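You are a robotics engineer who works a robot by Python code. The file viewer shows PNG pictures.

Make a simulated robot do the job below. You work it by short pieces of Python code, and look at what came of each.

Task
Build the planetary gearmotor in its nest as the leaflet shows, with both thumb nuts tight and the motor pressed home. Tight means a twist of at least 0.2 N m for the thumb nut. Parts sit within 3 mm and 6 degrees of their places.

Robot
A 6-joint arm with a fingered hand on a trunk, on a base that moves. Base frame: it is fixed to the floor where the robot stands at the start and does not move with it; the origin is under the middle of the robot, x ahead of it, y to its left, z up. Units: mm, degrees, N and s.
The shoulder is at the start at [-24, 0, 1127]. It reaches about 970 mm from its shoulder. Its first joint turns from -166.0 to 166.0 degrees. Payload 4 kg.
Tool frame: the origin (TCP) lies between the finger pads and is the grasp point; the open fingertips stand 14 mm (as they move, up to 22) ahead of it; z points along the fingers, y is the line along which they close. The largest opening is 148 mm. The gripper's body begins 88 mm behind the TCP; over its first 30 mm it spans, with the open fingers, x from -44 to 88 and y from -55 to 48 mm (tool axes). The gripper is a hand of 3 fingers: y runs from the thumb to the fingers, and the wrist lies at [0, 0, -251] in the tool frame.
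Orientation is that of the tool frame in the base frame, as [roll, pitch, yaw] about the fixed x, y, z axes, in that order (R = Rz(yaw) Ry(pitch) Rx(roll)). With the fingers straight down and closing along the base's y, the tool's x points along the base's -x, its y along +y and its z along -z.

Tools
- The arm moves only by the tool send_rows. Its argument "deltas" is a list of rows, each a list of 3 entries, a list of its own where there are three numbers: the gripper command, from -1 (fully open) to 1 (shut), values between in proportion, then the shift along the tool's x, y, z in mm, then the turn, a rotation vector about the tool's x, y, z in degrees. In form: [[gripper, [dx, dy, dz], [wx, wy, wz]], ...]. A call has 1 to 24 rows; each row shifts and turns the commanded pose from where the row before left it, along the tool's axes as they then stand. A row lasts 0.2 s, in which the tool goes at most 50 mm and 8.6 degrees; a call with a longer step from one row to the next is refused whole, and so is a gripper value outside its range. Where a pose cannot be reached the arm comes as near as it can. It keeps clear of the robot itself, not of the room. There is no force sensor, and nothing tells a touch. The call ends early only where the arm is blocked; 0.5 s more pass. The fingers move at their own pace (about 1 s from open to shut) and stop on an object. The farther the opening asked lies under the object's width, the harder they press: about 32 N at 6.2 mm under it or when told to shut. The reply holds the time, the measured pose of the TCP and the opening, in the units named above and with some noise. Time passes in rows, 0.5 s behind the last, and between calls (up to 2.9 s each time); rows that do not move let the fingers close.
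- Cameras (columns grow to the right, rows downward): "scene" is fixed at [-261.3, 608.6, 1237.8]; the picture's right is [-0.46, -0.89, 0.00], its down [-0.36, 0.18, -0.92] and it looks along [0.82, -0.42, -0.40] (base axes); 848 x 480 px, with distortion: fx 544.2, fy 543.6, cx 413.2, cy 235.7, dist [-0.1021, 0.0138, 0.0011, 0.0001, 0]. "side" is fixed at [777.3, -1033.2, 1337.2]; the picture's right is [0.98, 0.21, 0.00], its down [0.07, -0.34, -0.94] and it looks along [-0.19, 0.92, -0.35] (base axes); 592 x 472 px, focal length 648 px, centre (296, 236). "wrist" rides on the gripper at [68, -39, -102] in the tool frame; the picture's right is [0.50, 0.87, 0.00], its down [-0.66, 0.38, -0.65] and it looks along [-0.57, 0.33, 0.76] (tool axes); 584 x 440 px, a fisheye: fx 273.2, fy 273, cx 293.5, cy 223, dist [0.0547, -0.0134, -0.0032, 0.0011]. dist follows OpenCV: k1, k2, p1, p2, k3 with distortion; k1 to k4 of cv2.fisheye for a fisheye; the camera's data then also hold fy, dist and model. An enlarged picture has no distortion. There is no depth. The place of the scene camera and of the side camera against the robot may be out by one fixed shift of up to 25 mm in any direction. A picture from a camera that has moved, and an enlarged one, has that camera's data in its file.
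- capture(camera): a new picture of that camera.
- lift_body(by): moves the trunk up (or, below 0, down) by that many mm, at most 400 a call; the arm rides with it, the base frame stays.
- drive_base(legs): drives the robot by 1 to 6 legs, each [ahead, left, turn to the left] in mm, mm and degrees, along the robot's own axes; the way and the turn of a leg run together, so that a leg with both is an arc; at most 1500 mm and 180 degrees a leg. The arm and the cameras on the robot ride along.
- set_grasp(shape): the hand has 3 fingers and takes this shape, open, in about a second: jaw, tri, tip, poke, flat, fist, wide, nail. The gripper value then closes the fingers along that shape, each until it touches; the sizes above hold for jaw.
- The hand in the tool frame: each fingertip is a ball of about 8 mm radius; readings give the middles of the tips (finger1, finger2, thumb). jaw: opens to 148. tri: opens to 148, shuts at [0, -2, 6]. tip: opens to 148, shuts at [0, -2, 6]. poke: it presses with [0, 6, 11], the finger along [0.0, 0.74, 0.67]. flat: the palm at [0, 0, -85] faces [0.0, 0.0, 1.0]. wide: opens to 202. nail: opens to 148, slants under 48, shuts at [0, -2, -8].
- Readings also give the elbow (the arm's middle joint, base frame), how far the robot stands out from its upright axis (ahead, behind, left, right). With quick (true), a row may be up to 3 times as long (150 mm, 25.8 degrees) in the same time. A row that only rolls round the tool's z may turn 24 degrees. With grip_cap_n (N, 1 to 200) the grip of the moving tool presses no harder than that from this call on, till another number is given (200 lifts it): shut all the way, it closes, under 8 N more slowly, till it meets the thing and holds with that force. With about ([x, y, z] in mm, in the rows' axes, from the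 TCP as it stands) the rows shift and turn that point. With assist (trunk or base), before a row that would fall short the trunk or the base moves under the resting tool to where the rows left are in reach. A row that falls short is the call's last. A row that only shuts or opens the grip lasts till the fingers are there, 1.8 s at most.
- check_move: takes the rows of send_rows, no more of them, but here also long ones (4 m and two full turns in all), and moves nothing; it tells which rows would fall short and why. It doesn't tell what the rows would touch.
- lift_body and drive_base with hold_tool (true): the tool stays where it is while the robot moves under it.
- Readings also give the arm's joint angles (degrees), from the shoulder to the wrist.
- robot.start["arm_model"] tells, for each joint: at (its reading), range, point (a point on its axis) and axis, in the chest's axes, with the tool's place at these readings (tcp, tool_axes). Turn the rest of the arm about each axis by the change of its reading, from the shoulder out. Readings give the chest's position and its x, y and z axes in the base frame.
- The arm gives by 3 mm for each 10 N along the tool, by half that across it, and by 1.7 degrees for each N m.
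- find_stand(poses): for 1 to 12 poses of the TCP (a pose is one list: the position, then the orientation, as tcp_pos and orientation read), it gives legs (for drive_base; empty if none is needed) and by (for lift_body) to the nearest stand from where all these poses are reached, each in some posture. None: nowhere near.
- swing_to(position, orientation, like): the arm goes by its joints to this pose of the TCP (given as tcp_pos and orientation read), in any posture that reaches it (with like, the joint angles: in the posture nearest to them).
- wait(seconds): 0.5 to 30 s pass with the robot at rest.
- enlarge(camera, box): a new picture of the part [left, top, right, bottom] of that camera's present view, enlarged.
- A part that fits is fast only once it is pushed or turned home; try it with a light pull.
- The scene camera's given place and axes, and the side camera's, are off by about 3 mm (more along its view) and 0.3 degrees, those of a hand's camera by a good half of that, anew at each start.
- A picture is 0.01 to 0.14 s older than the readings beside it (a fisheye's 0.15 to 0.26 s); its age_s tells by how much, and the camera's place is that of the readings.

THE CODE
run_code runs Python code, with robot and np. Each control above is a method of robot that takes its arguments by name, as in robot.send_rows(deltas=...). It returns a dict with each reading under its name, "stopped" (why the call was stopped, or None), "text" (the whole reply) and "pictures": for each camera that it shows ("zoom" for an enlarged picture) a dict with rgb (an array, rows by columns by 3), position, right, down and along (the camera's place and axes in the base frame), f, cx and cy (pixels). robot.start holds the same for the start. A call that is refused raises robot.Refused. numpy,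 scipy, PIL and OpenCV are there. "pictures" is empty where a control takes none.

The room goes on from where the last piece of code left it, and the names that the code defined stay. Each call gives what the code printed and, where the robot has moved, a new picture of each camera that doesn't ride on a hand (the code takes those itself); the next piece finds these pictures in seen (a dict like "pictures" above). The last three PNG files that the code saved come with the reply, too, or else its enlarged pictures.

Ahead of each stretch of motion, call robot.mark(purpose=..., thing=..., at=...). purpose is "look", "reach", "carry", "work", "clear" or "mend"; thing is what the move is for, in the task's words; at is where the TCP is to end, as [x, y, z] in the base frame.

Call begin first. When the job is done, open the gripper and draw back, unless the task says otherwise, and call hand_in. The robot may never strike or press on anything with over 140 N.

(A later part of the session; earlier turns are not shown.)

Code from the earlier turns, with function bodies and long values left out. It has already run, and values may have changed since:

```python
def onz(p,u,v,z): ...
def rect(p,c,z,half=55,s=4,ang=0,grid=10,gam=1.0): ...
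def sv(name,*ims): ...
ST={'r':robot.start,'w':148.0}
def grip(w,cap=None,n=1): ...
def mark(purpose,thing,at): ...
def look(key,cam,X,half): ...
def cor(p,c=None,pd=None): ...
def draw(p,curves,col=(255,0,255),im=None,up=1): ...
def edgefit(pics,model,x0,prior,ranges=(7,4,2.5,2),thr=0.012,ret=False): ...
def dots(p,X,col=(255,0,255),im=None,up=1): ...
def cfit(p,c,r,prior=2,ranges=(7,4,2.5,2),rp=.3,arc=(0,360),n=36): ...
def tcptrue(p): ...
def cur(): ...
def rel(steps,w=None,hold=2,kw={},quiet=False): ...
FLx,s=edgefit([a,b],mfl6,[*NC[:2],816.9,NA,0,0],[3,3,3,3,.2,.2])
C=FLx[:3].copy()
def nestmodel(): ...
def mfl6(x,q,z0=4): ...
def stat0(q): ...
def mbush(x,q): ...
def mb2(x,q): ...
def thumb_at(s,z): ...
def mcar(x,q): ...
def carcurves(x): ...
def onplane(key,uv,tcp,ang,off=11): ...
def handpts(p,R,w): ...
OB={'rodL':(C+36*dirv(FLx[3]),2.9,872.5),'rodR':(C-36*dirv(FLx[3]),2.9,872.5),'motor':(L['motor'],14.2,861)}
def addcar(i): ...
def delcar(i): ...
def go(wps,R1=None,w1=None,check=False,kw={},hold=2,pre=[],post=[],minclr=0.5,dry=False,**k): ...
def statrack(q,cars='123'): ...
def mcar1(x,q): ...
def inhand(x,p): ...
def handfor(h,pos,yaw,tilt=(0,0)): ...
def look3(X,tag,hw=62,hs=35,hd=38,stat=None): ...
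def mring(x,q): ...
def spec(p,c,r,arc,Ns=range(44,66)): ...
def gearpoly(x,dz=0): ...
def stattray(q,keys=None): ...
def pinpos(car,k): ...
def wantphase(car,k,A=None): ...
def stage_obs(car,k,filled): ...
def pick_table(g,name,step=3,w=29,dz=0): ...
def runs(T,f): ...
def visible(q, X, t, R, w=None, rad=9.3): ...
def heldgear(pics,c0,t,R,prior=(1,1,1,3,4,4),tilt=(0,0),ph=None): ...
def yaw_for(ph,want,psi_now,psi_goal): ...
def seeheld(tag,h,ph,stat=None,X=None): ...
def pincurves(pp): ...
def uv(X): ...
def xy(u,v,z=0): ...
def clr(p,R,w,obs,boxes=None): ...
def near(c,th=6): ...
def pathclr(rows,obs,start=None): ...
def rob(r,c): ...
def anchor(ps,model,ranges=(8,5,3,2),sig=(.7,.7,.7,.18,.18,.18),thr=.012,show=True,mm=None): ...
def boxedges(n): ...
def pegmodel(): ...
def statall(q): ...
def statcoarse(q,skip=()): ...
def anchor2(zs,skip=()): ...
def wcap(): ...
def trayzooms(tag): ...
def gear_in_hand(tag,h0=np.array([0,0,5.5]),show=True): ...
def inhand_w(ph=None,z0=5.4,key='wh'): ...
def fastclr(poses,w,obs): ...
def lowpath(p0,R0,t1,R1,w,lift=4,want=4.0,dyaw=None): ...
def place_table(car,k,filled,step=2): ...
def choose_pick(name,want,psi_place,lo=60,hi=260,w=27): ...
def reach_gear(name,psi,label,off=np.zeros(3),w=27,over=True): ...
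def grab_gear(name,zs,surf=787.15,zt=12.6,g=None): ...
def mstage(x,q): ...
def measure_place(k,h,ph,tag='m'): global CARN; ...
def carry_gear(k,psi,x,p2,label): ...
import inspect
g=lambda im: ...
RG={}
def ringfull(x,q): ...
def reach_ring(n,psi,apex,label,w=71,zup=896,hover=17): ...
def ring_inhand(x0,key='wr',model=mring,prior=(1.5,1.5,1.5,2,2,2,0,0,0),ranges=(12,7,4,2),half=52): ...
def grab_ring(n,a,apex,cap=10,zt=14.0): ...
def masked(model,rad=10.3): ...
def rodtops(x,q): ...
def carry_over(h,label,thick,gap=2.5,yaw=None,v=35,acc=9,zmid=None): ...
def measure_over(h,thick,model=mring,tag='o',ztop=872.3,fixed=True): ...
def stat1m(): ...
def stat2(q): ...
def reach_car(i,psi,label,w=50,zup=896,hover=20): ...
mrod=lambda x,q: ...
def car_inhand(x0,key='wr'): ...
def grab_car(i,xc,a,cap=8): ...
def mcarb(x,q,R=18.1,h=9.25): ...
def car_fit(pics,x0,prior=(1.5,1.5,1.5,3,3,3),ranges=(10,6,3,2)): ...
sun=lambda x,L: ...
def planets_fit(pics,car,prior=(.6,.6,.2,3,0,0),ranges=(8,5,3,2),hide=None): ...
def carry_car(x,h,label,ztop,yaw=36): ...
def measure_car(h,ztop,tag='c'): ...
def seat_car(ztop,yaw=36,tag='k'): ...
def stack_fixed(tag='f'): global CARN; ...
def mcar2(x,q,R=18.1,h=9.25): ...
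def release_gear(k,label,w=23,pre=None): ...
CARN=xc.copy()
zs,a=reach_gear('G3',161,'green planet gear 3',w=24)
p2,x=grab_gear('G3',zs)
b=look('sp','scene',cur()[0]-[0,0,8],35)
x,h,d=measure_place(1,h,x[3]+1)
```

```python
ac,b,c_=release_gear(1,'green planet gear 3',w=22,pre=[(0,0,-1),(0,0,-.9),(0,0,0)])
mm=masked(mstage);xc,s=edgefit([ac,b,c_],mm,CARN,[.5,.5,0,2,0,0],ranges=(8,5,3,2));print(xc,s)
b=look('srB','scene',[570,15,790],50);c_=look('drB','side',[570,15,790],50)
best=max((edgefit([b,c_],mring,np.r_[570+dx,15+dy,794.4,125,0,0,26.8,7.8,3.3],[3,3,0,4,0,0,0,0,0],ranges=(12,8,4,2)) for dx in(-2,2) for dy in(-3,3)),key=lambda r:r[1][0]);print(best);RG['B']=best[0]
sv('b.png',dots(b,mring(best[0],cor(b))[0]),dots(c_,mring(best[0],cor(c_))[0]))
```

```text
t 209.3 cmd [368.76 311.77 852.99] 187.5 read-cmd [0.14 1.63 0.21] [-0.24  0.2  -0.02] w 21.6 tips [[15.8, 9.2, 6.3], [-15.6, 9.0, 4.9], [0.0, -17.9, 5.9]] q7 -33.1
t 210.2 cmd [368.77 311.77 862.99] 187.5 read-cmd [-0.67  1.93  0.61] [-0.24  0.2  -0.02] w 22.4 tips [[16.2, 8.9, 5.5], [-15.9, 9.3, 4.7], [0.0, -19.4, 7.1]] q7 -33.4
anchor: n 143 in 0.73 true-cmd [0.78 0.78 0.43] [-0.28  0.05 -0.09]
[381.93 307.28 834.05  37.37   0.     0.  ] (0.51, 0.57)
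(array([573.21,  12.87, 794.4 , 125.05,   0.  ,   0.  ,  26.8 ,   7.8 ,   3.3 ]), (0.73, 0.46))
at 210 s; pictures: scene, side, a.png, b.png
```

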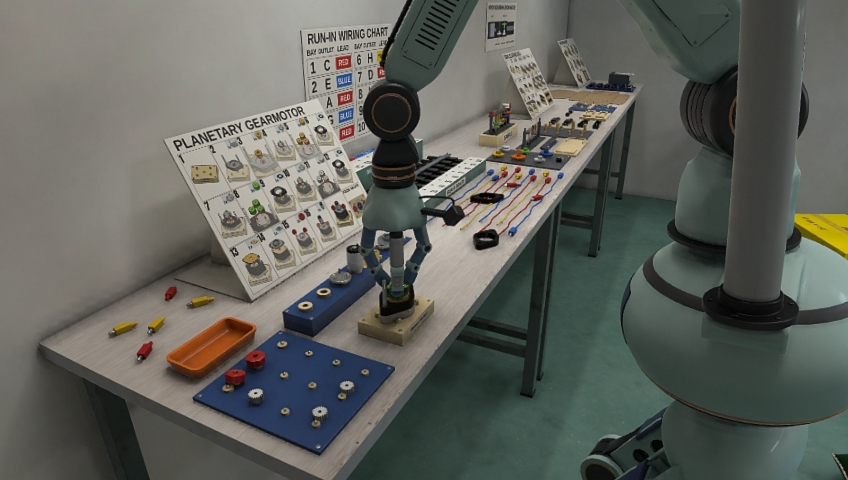

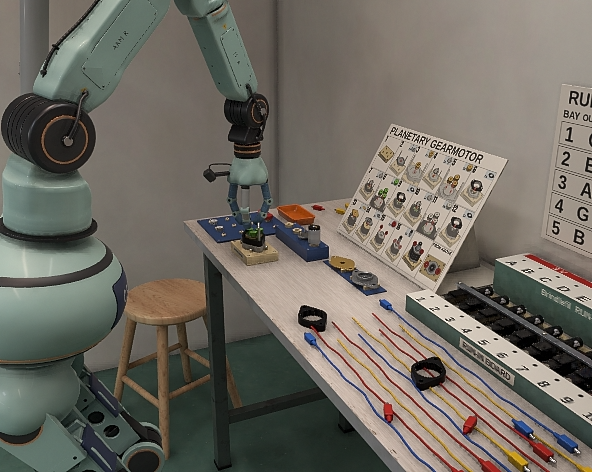

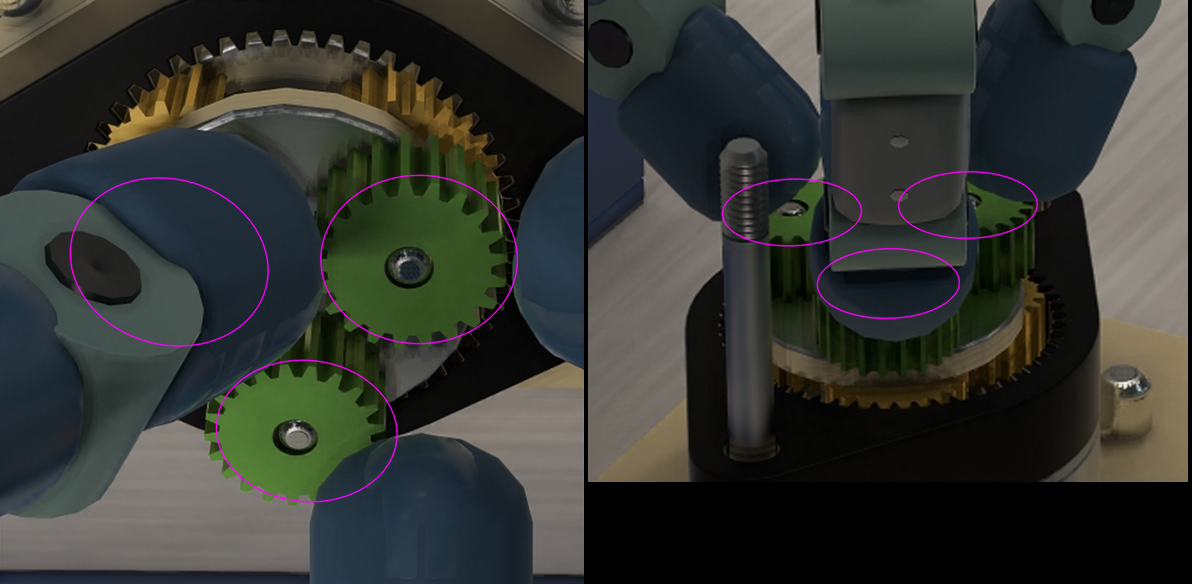

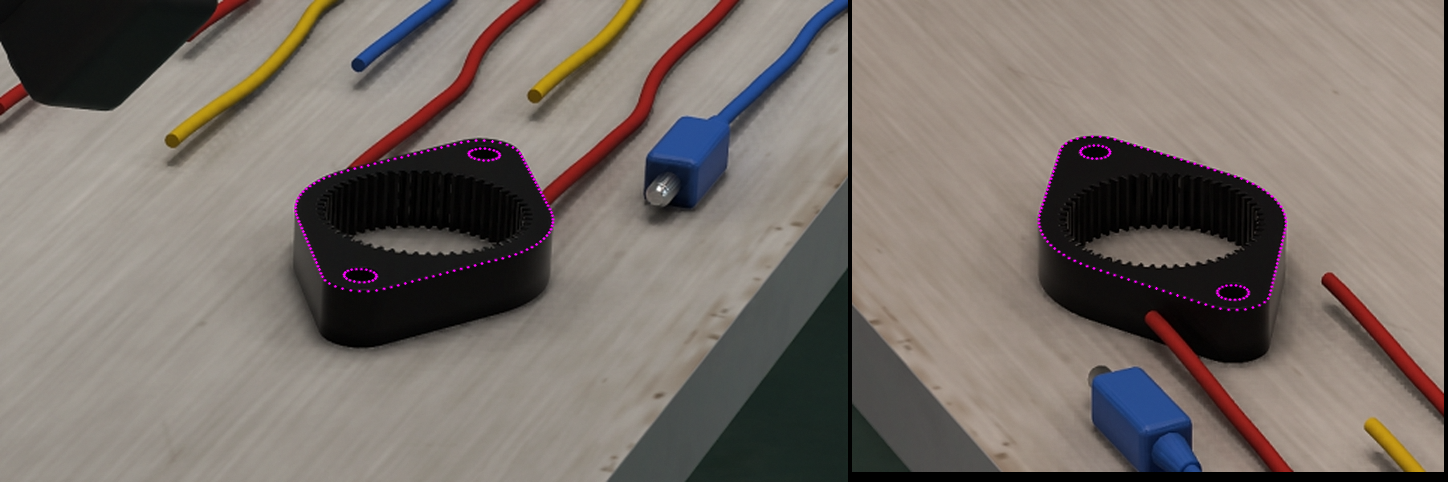

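```python
CARN=xc.copy()
qb,qc=cor(b),cor(c_)
for nm,uv_ in(('red1',(1153-852,317)),('red2',(1330-852,280)),('plugtip',(1100-852,378)),('plug',(1140-852,400)),('yellow',(1373-852,427))):
    X=onz(qc,*uv_,784 if 'plug' not in nm else 788);d=X-RG['B'][:3];print(nm,X,round(np.hypot(*d[:2]),1),round(np.degrees(np.arctan2(d[1],d[0]))%360))
sv('a.png',rect(c_,RG['B'][:2],784,half=80,s=4))
```

```text
red1 [575.96 -11.82 784.  ] 24.8 276
red2 [610.32  12.46 784.  ] 37.1 359
plugtip [571.46 -47.45 788.  ] 60.3 268
plug [581.31 -54.88 788.  ] 68.2 277
yellow [628.89 -49.14 784.  ] 83.3 312
at 210 s; pictures: a.png
```

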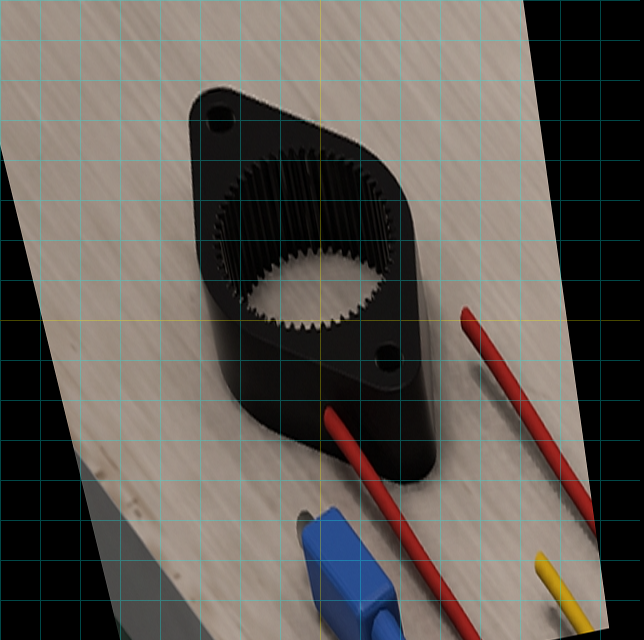

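```python
OB['flange']=(C.copy(),27,843.4)
a=reach_ring('B',125.05,215.05,'ring 2',w=68)
ST['true']=tcptrue(a)
mm=masked(mring);anchor(a,lambda q:mm(RG['B'],q),ranges=(14,8,4,2),sig=(1,1,1,.18,.18,.18))
xb,s=edgefit([a],mm,RG['B'],[1,1,0,2,0,0,0,0,0],ranges=(5,3,2));print(xb,s)
sv('a.png',dots(a,mm(xb,cor(a))[0]),ST['wv']['rgb'])
xr_,xc_=stack_fixed()
```

```text
clearance {}
16 rows; t 213.6 cmd [575.01  14.13 812.4 ] 125.0 read-cmd [-0.61 -0.03  0.8 ] [-0.28  0.05  0.35] w 67.5 tips [[34.9, 21.2, 5.5], [-34.1, 21.1, 5.1], [-0.7, -41.8, 5.9]] q7 -29.8
anchor: n 160 in 0.89 true-cmd [-0.44  0.4   1.36] [-0.25 -0.01  0.3 ]
[573.21  12.87 794.4  125.02   0.     0.    26.8    7.8    3.3 ] (0.9, 0.2)
rods [380.82 306.71 816.82 125.54] (0.9, 0.28)
carrier [382.21 307.39 834.    37.6 ] (0.57, 0.5)
at 214 s; pictures: scene, side, a.png, b.png
```

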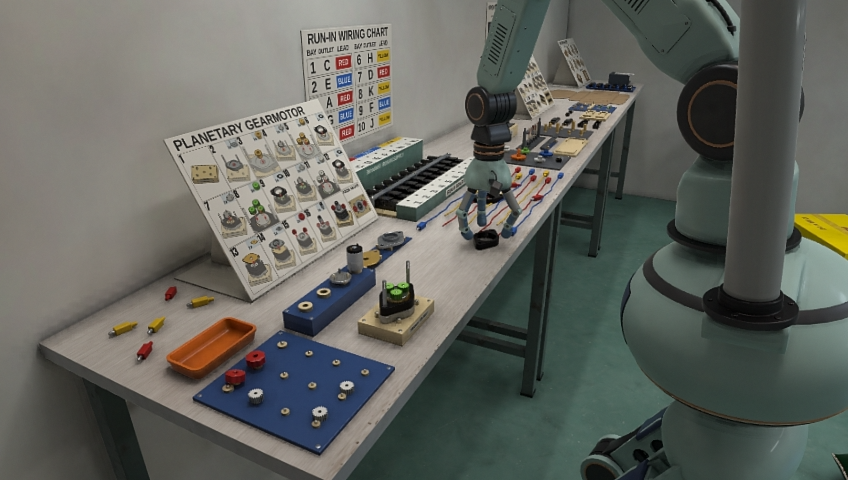

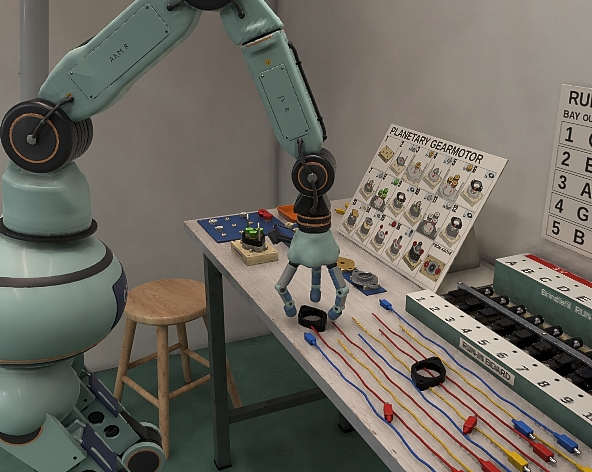

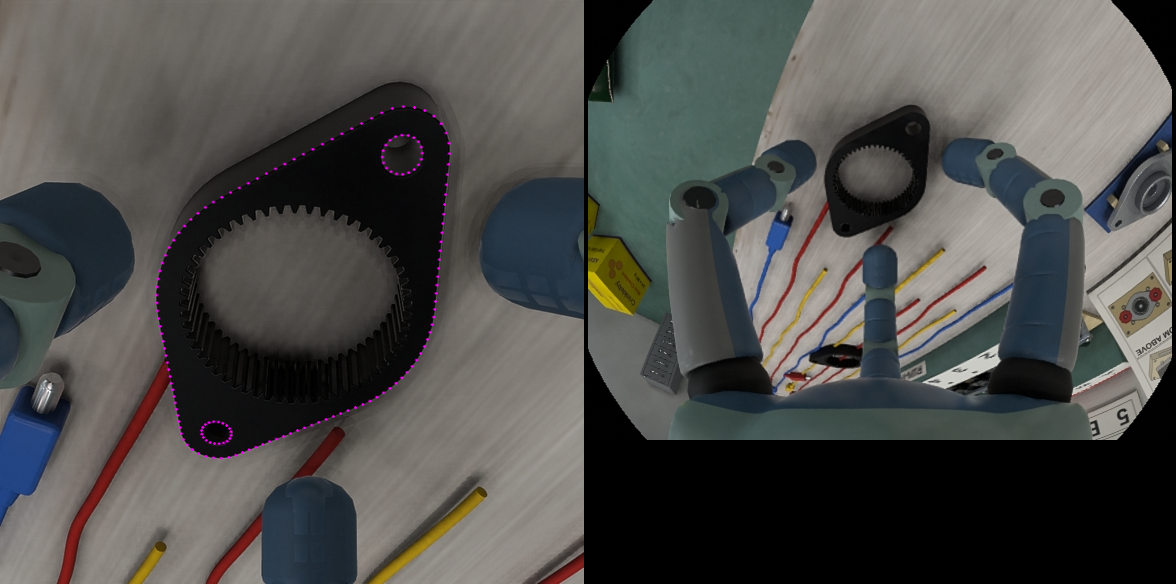

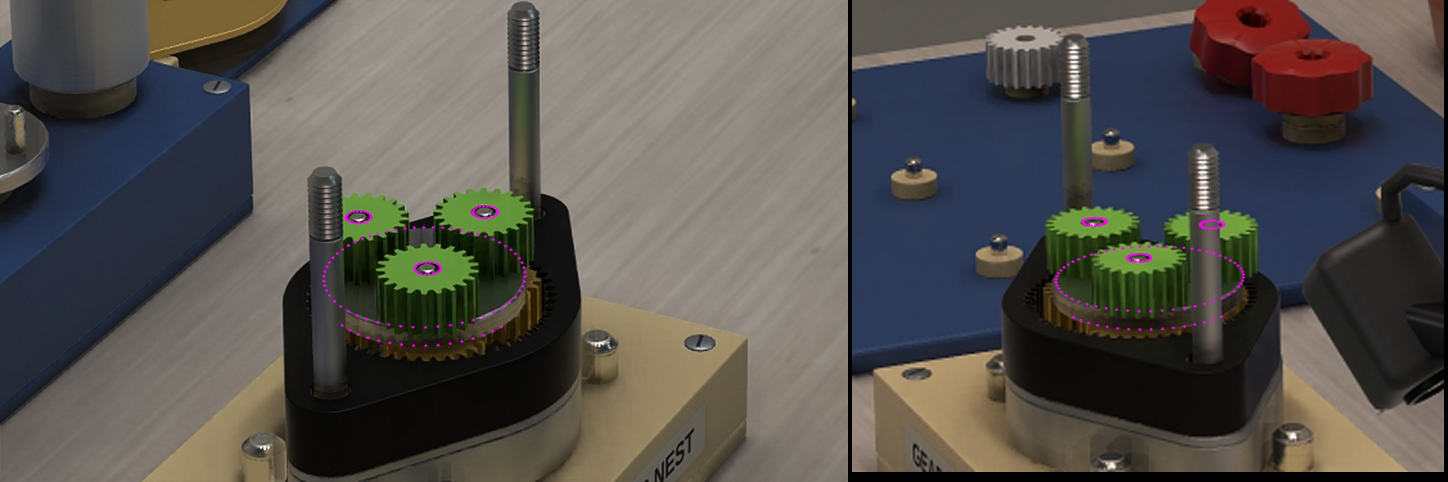

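```python
CARN[:4]=xc_[:4]
a,x,h,mm=grab_ring('B',a,215.05)
b=look('sp','scene',x[:3],55)
sv('a.png',dots(a,mm(x,cor(a))[0]),dots(b,mring(x,cor(b))[0]))
```

```text
t 214.7 cmd [575.01  14.13 795.  ] 125.4 read-cmd [ 1.19  1.67 -0.5 ] [ 0.03 -0.02 -0.35] w 67.6 tips [[35.7, 20.2, 5.8], [-34.1, 21.1, 5.1], [-0.7, -41.8, 5.9]] q7 -30.1
t 215.8 cmd [575.01  14.13 795.  ] 125.4 read-cmd [ 1.19  2.07 -0.7 ] [ 0.25  0.01 -0.45] w 55.9 tips [[30.0, 17.8, 5.6], [-29.6, 17.7, 5.2], [0.7, -35.2, 6.2]] q7 -30.2
t 217.1 cmd [575.01  14.13 804.  ] 125.4 read-cmd [ 0.09 -0.03 -0.9 ] [ 0.11  0.03 -0.45] w 54.9 tips [[28.4, 17.7, 5.4], [-29.6, 17.7, 5.2], [0.7, -35.2, 6.2]] q7 -29.7
in hand [-0.56 -2.32  0.92] rot [-0.25  0.43 -0.28] pose [573.92  12.2  802.85 125.3    0.29   0.06] (0.9, 0.21)
at 217 s; pictures: scene, side, a.png
```

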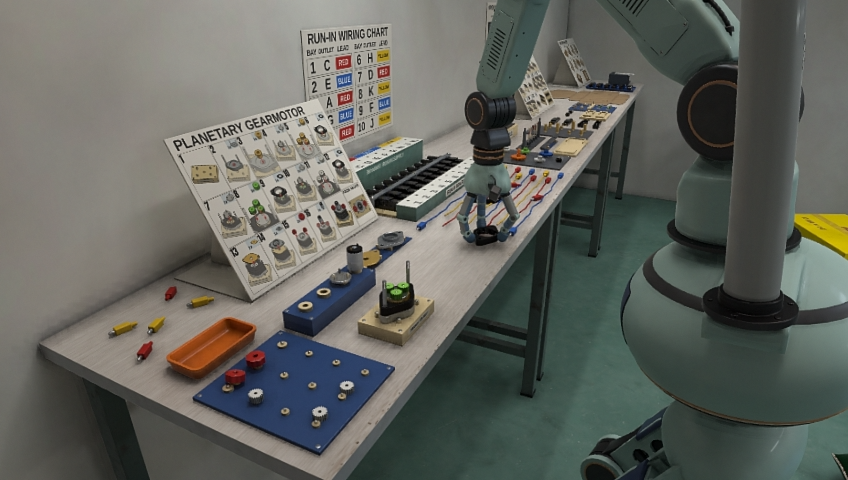

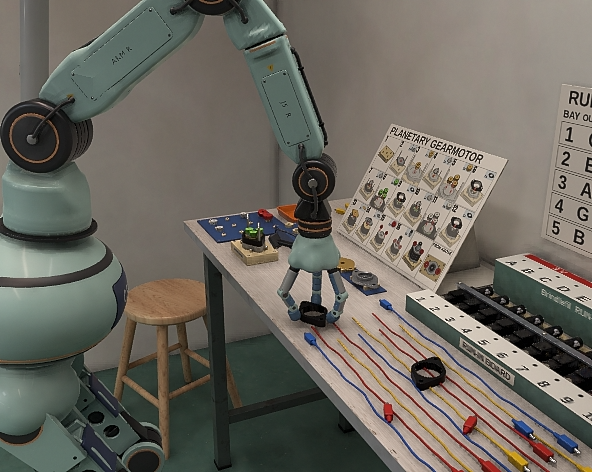

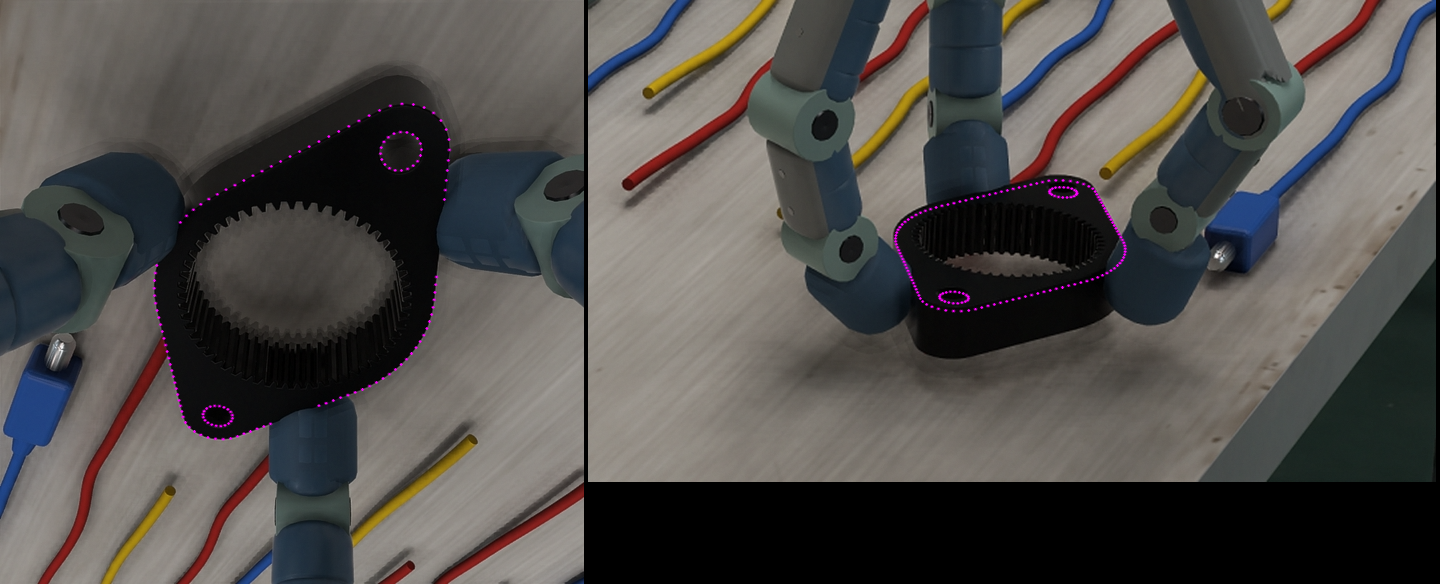

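```python
FLx[:2]=[380.9,306.7];FLx[3]=125.6;ST['z0']=28
carry_over(h,'ring 2',13.4,gap=3)
xw,xf,h=measure_over(h,13.4)
```

```text
clearance {}
17 rows; t 220.7 cmd [382.46 308.5  889.61] 125.3 read-cmd [-0.06  2.    2.59] [ 0.36  0.07 -0.43] w 54.4 tips [[29.4, 16.5, 5.5], [-30.6, 17.4, 4.3], [0.7, -35.2, 6.2]] q7 27.4
anchor: n 182 in 0.71 true-cmd [2.13 0.76 1.9 ] [ 0.17 -0.09 -0.24]
wrist [382.59 306.86 890.45 124.92   0.04  -0.3 ] (0.88, 0.19) in hand [-0.81 -3.    1.08]
fixed [382.35 306.99 890.54 124.86   0.23  -0.39] (0.84, 0.3)
w hole-rod [array([2.12, 0.42, 4.66]), array([ 1.41, -0.08,  4.83])]
f hole-rod [array([1.92, 0.62, 4.82]), array([1.16, 0.08, 4.86])]
at 221 s; pictures: scene, side, a.png, b.png
```

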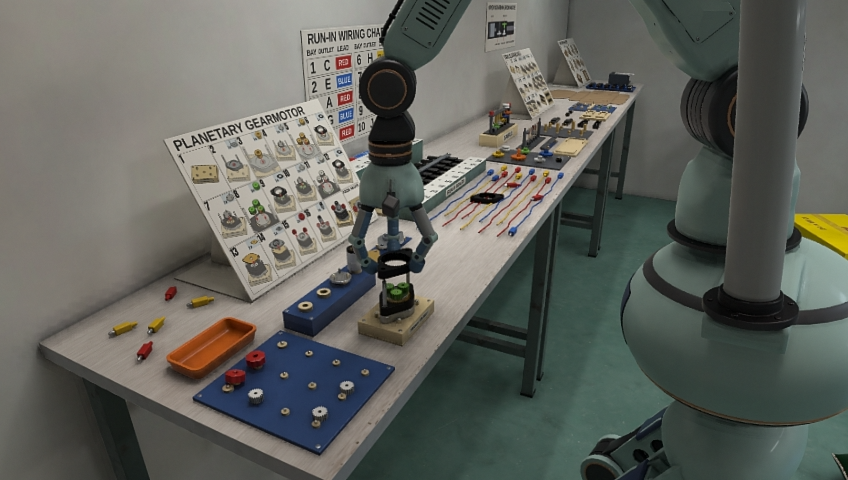

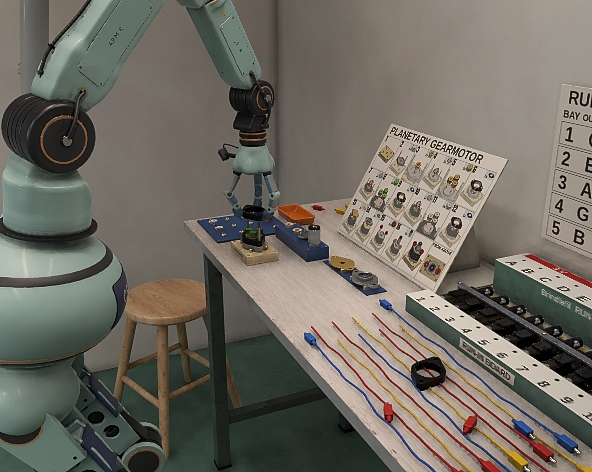

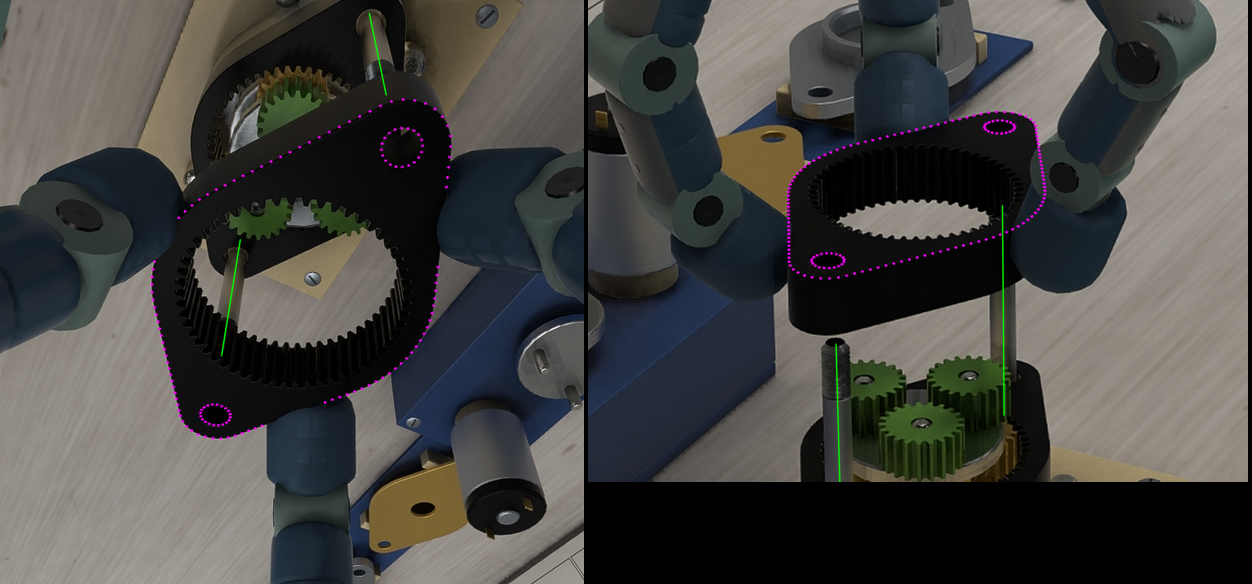

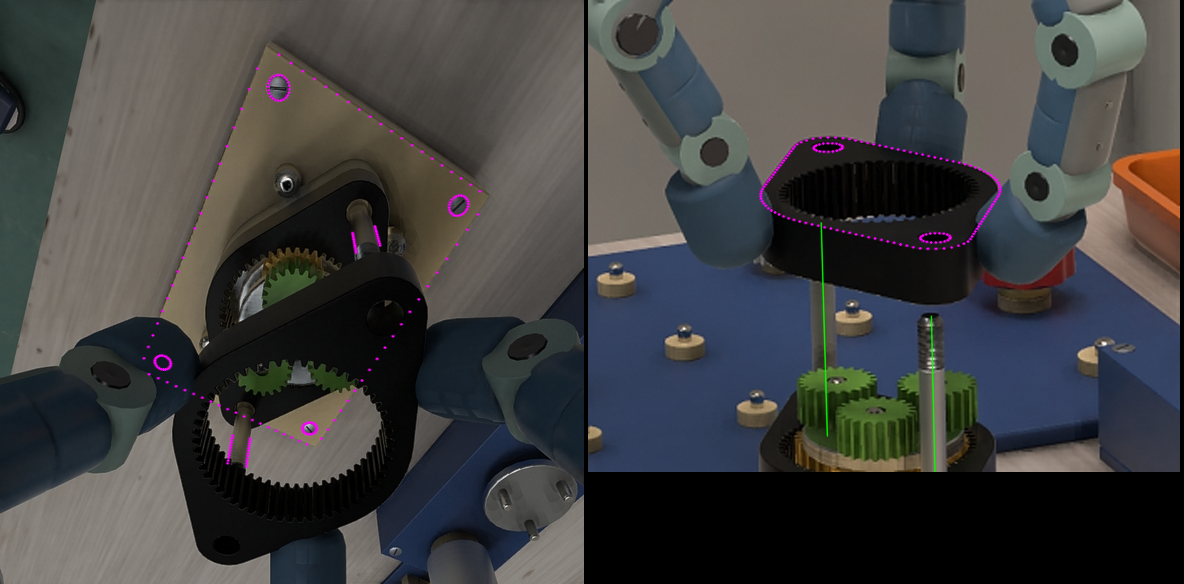

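```python
mark('carry','ring 2',np.r_[cur()[0][:2]+[-1.5,-.2],843])
rel([(-1.4,-.2,-1,.7),(0,0,-2.3),(0,0,-1.7),(0,0,-1.8),(0,0,-2.3),(0,0,-3)])
xw,xf,h=measure_over(h,13.4)
```

```text
t 222.4 cmd [381.06 308.3  877.51] 126.0 read-cmd [1.24 2.   0.69] [ 0.16  0.17 -0.33] w 54.4 tips [[29.4, 16.5, 5.5], [-30.6, 17.4, 4.3], [0.7, -35.2, 6.2]] q7 27.0
anchor: n 168 in 0.65 true-cmd [2.1  0.84 0.48] [ 0.14  0.01 -0.2 ]
wrist [381.19 306.71 876.94 125.63   0.06  -0.26] (0.86, 0.18) in hand [-0.81 -3.02  1.06]
fixed [381.24 306.96 876.97 125.72   0.25  -0.38] (0.84, 0.46)
w hole-rod [array([ 0.33,  0.01, -8.82]), array([ 0.36,  0.03, -8.69])]
f hole-rod [array([ 0.37,  0.28, -8.74]), array([ 0.49,  0.37, -8.71])]
at 222 s; pictures: scene, side, a.png, b.png
```

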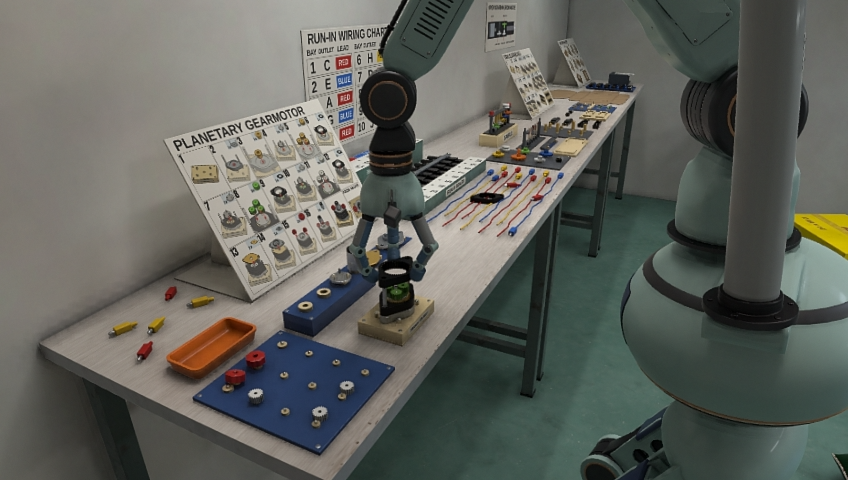

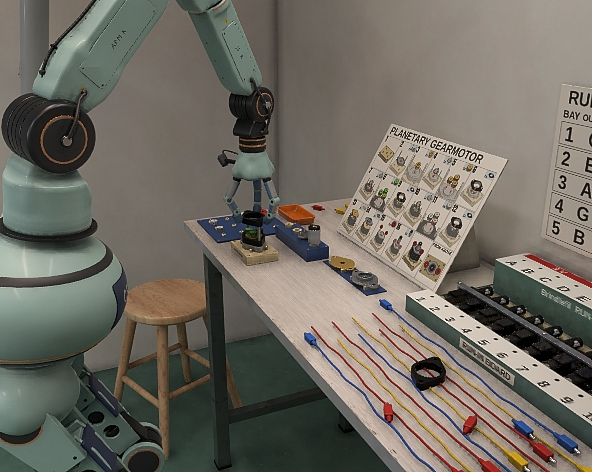

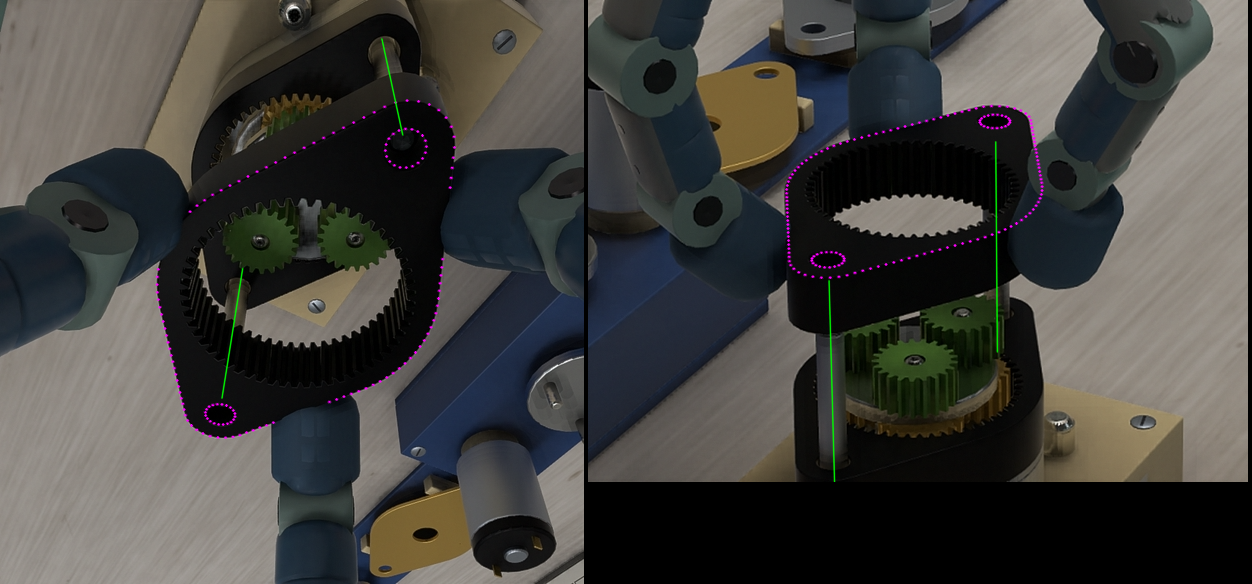

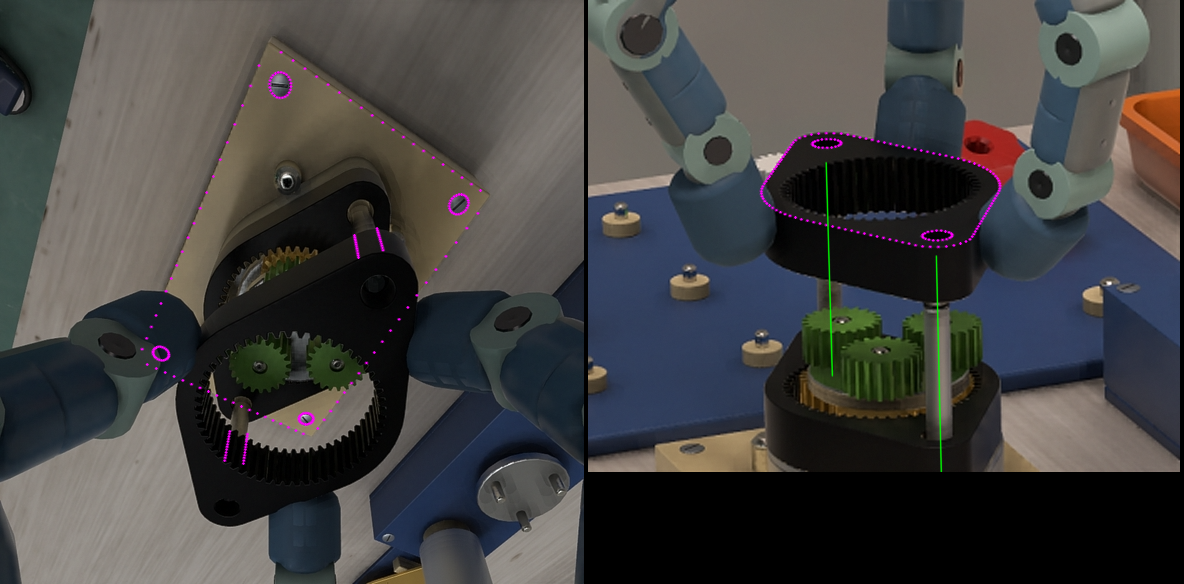

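```python
rel([(0.1,0.1,-4),(0,0,-6),(0,0,-6),(0,0,-3.3),(0,0,-1.5),(0,0,-1.4),(0,0,-1.3)])
xw,xf,h=measure_over(h,13.4)
```

```text
t 224.3 cmd [381.16 308.4  854.01] 126.0 read-cmd [1.44 0.6  1.89] [ 0.16  0.17 -0.33] w 54.5 tips [[29.4, 16.5, 5.5], [-30.6, 17.4, 4.3], [-0.1, -35.6, 6.7]] q7 27.7
anchor: n 172 in 0.7 true-cmd [2.13 0.85 1.28] [ 0.2  -0.01 -0.15]
wrist [380.85 306.66 854.33 126.28   0.75  -0.41] (0.84, 0.12) in hand [-0.66 -3.49  0.96]
fixed [380.76 306.9  853.9  126.28   0.62  -0.48] (0.74, 0.29)
w hole-rod [array([ -0.3 ,  -0.11, -31.14]), array([  0.39,   0.39, -31.59])]
f hole-rod [array([ -0.38,   0.1 , -31.67]), array([  0.31,   0.6 , -31.94])]
at 224 s; pictures: scene, side, a.png, b.png
```

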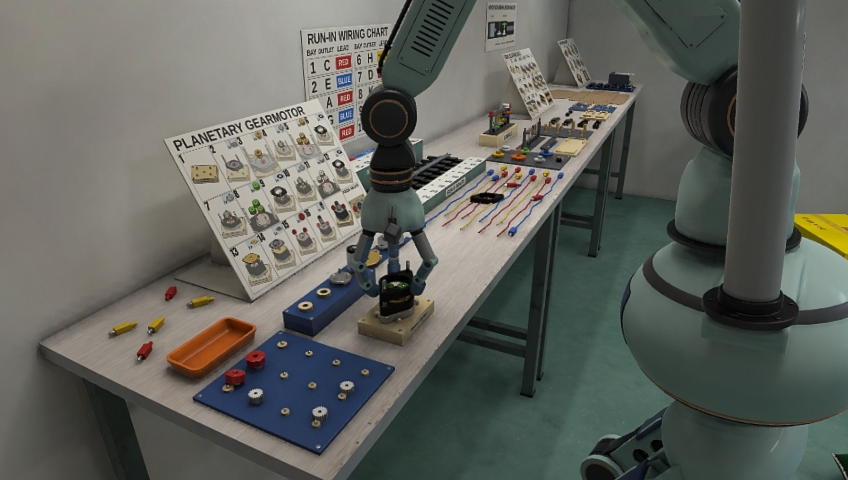

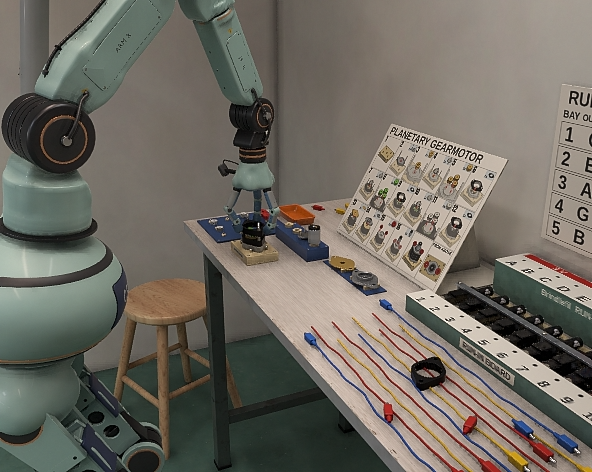

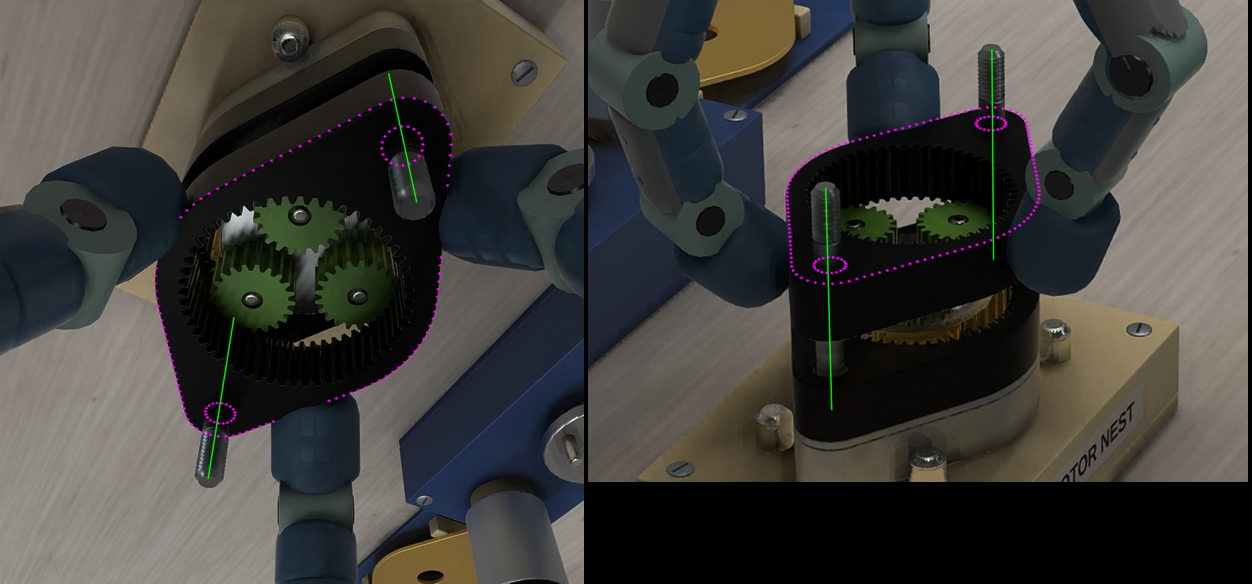

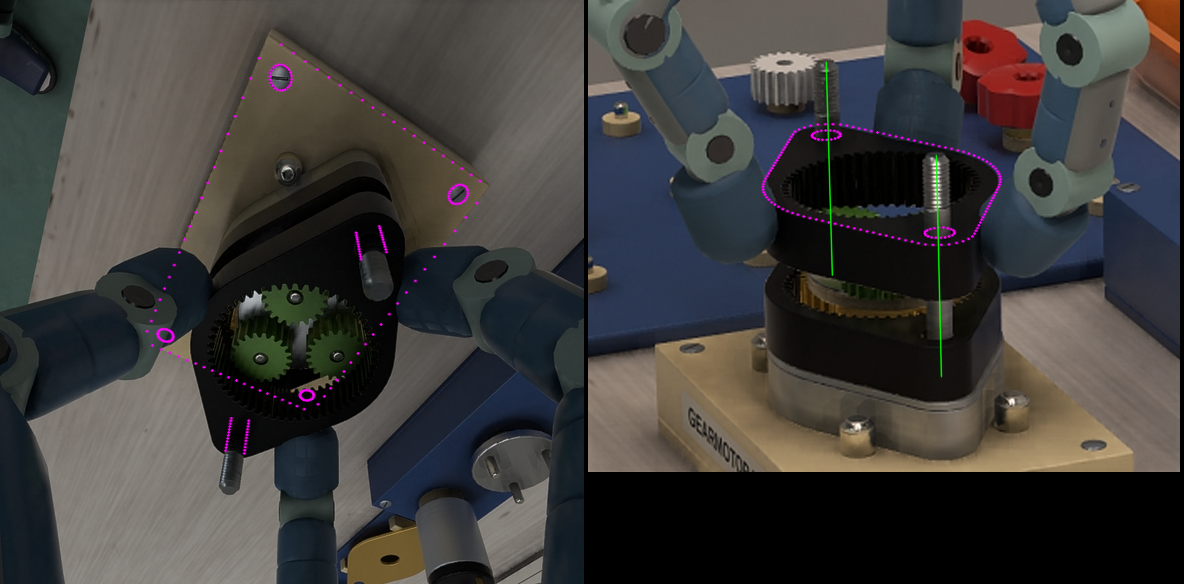

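```python
aw=look('wpl','wrist',CARN[:3]+[0,0,9],24)
xs,s,mm_=planets_fit([aw],CARN,prior=(1,1,0,3,0,0),ranges=(12,7,4,2));print(xs,s)
for k in range(3):
    c,s=cfit(aw,pinpos(xs,k)+[0,0,8.9],2.27,prior=1);print(k,c,s)
g=lambda im:(255*(im/255.)**.55).astype(np.uint8)
sv('a.png',dots(aw,mm_(xs,cor(aw))[0],im=g(aw['rgb'])))
```

```text
[382.48 307.27 834.    38.31   0.     0.  ] (0.67, 0.48)
0 [392.77 315.01 842.9    2.27] (1.0, 0.03)
1 [370.18 312.16 842.9    2.27] (0.97, 0.05)
2 [384.47 294.24 842.9    2.27] (1.0, 0.04)
at 224 s; pictures: a.png
```

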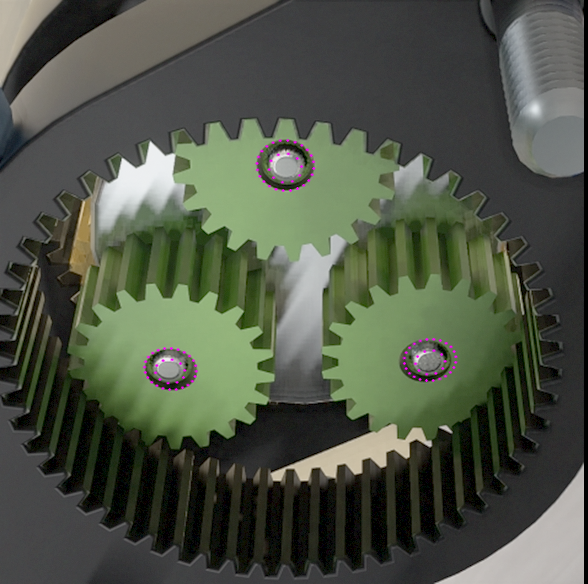

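```python
rel([(-.1,0,-1.5,-.3),(0,0,-2.5)])
xw,xf,h=measure_over(h,13.4)
```

```text
t 225.2 cmd [381.06 308.4  850.01] 125.7 read-cmd [1.74 1.5  0.19] [ 0.16  0.17 -0.03] w 54.5 tips [[29.4, 16.5, 5.5], [-30.6, 17.4, 4.3], [-0.1, -35.6, 6.7]] q7 27.8
anchor: n 187 in 0.72 true-cmd [2.21 0.92 0.69] [0.08 0.02 0.08]
wrist [380.81 306.73 849.75 126.2    0.72  -0.33] (0.89, 0.2) in hand [-0.66 -3.5   0.97]
fixed [380.87 306.75 849.88 126.35   0.67  -0.45] (0.72, 0.35)
w hole-rod [array([ -0.32,  -0.02, -35.71]), array([  0.3 ,   0.43, -36.19])]
f hole-rod [array([ -0.31,  -0.07, -35.65]), array([  0.46,   0.49, -36.  ])]
at 225 s; pictures: scene, side, a.png, b.png
```

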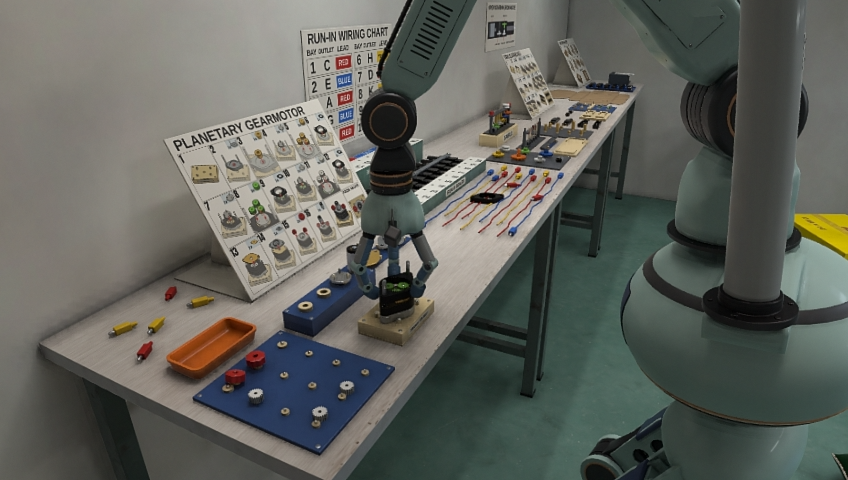

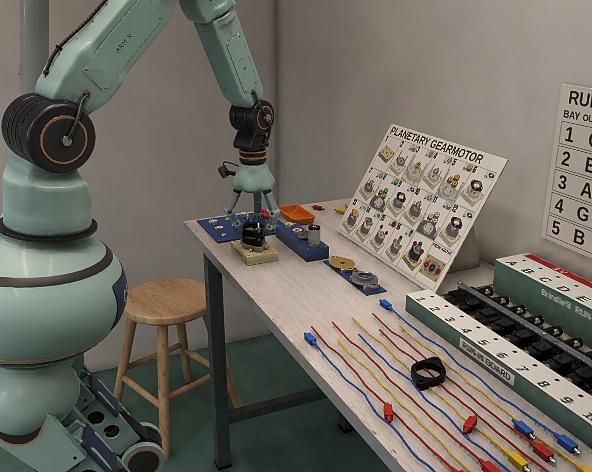

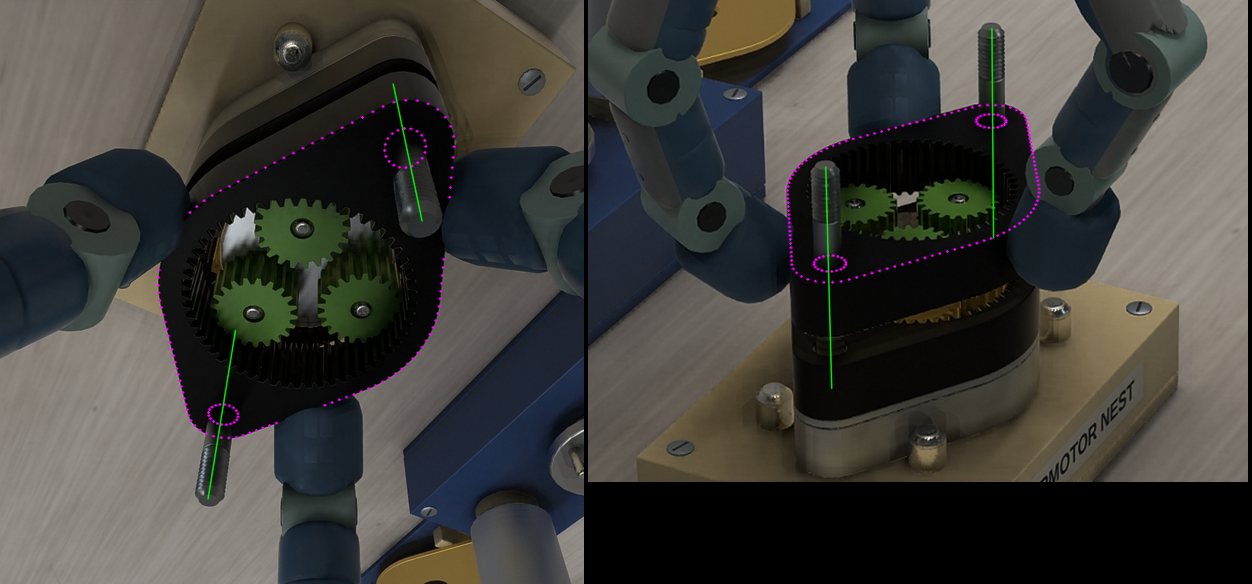

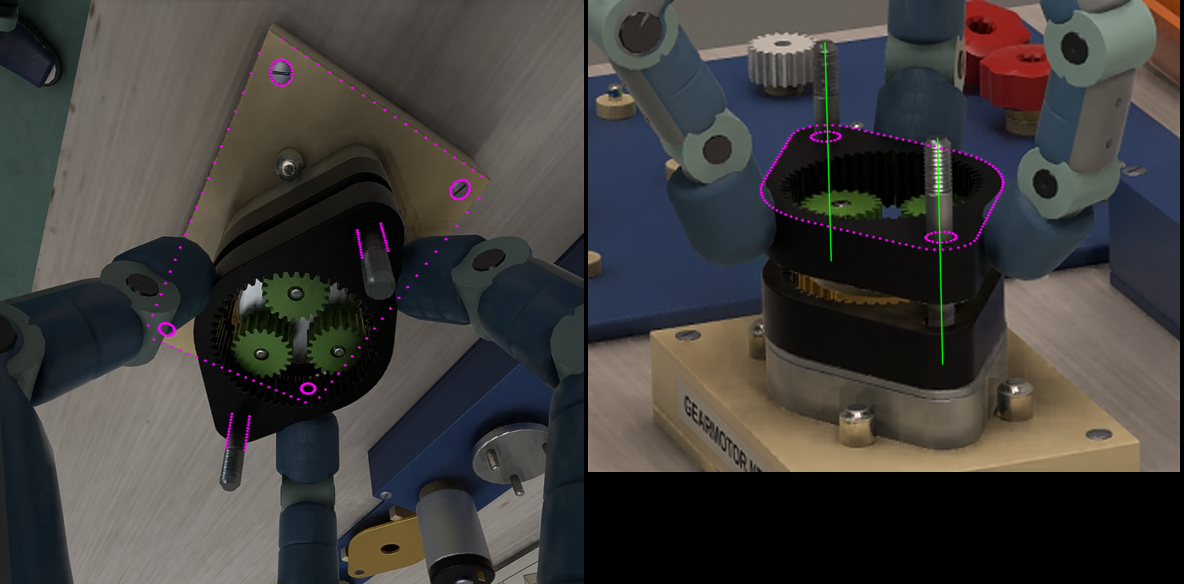

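```python
rel([(-.2,-.1,-2.6,-.3),(0,0,-2.4),(0,0,-1.3),(0,0,-.7)],hold=1)
def release_ring(label,ztop):
    mark('clear',label,cur()[0]+[0,0,16])
    grip(66);ST['held']=0
    rel([(0,0,5),(0,0,11)],hold=2)
    wcap();a=look('wa','wrist',[*C[:2],ztop-10],76);anchor(a,stat2,ranges=(8,5,3,2));ST['true']=tcptrue(a)
    aw=look('wb','wrist',[*C[:2],ztop],50);b=look('sb','scene',[*C[:2],ztop-10],48);c_=look('db','side',[*C[:2],ztop-10],50)
    x0=np.r_[FLx[:2],ztop,FLx[3],0,0,RG['A'][6:]];mm=masked(mring)
    xr,s=edgefit([aw,b,c_],mm,x0,[1,1,1,1,1,1,0,0,0],ranges=(5,3,2));print(xr,s)
    sv('a.png',dots(aw,mm(xr,cor(aw))[0]),dots(b,mm(xr,cor(b))[0]));return xr,aw
R2x,aw=release_ring('ring 2',843.2)
xs2,s,_=planets_fit([aw],CARN,prior=(1,1,0,3,0,0));print('stage (wrist)',xs2,s)
```

```text
t 226.4 cmd [380.86 308.3  843.01] 125.4 read-cmd [1.54 1.2  0.49] [ 0.3   0.15 -0.33] w 54.9 tips [[29.4, 16.5, 5.5], [-30.6, 17.4, 4.3], [0.0, -35.3, 6.2]] q7 28.5
t 227.5 cmd [380.86 308.3  843.01] 125.4 read-cmd [ 0.74  1.   -0.21] [ 0.3   0.15 -0.33] w 64.8 tips [[35.0, 19.5, 6.3], [-35.0, 20.3, 6.2], [0.1, -41.0, 5.4]] q7 28.6
t 228.4 cmd [380.86 308.3  859.01] 125.4 read-cmd [0.94 1.   1.19] [ 0.3   0.15 -0.33] w 64.9 tips [[35.0, 19.5, 6.3], [-35.0, 20.3, 6.2], [0.1, -41.0, 5.4]] q7 28.0
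anchor: n 192 in 0.68 true-cmd [2.07 0.59 0.13] [ 0.13 -0.02 -0.12]
[380.83 306.51 843.39 125.21  -0.01  -0.11  26.8    7.8    3.3 ] (0.86, 0.31)
stage (wrist) [382.11 307.1  834.    37.82   0.     0.  ] (0.81, 0.42)
at 228 s; pictures: scene, side, a.png
```

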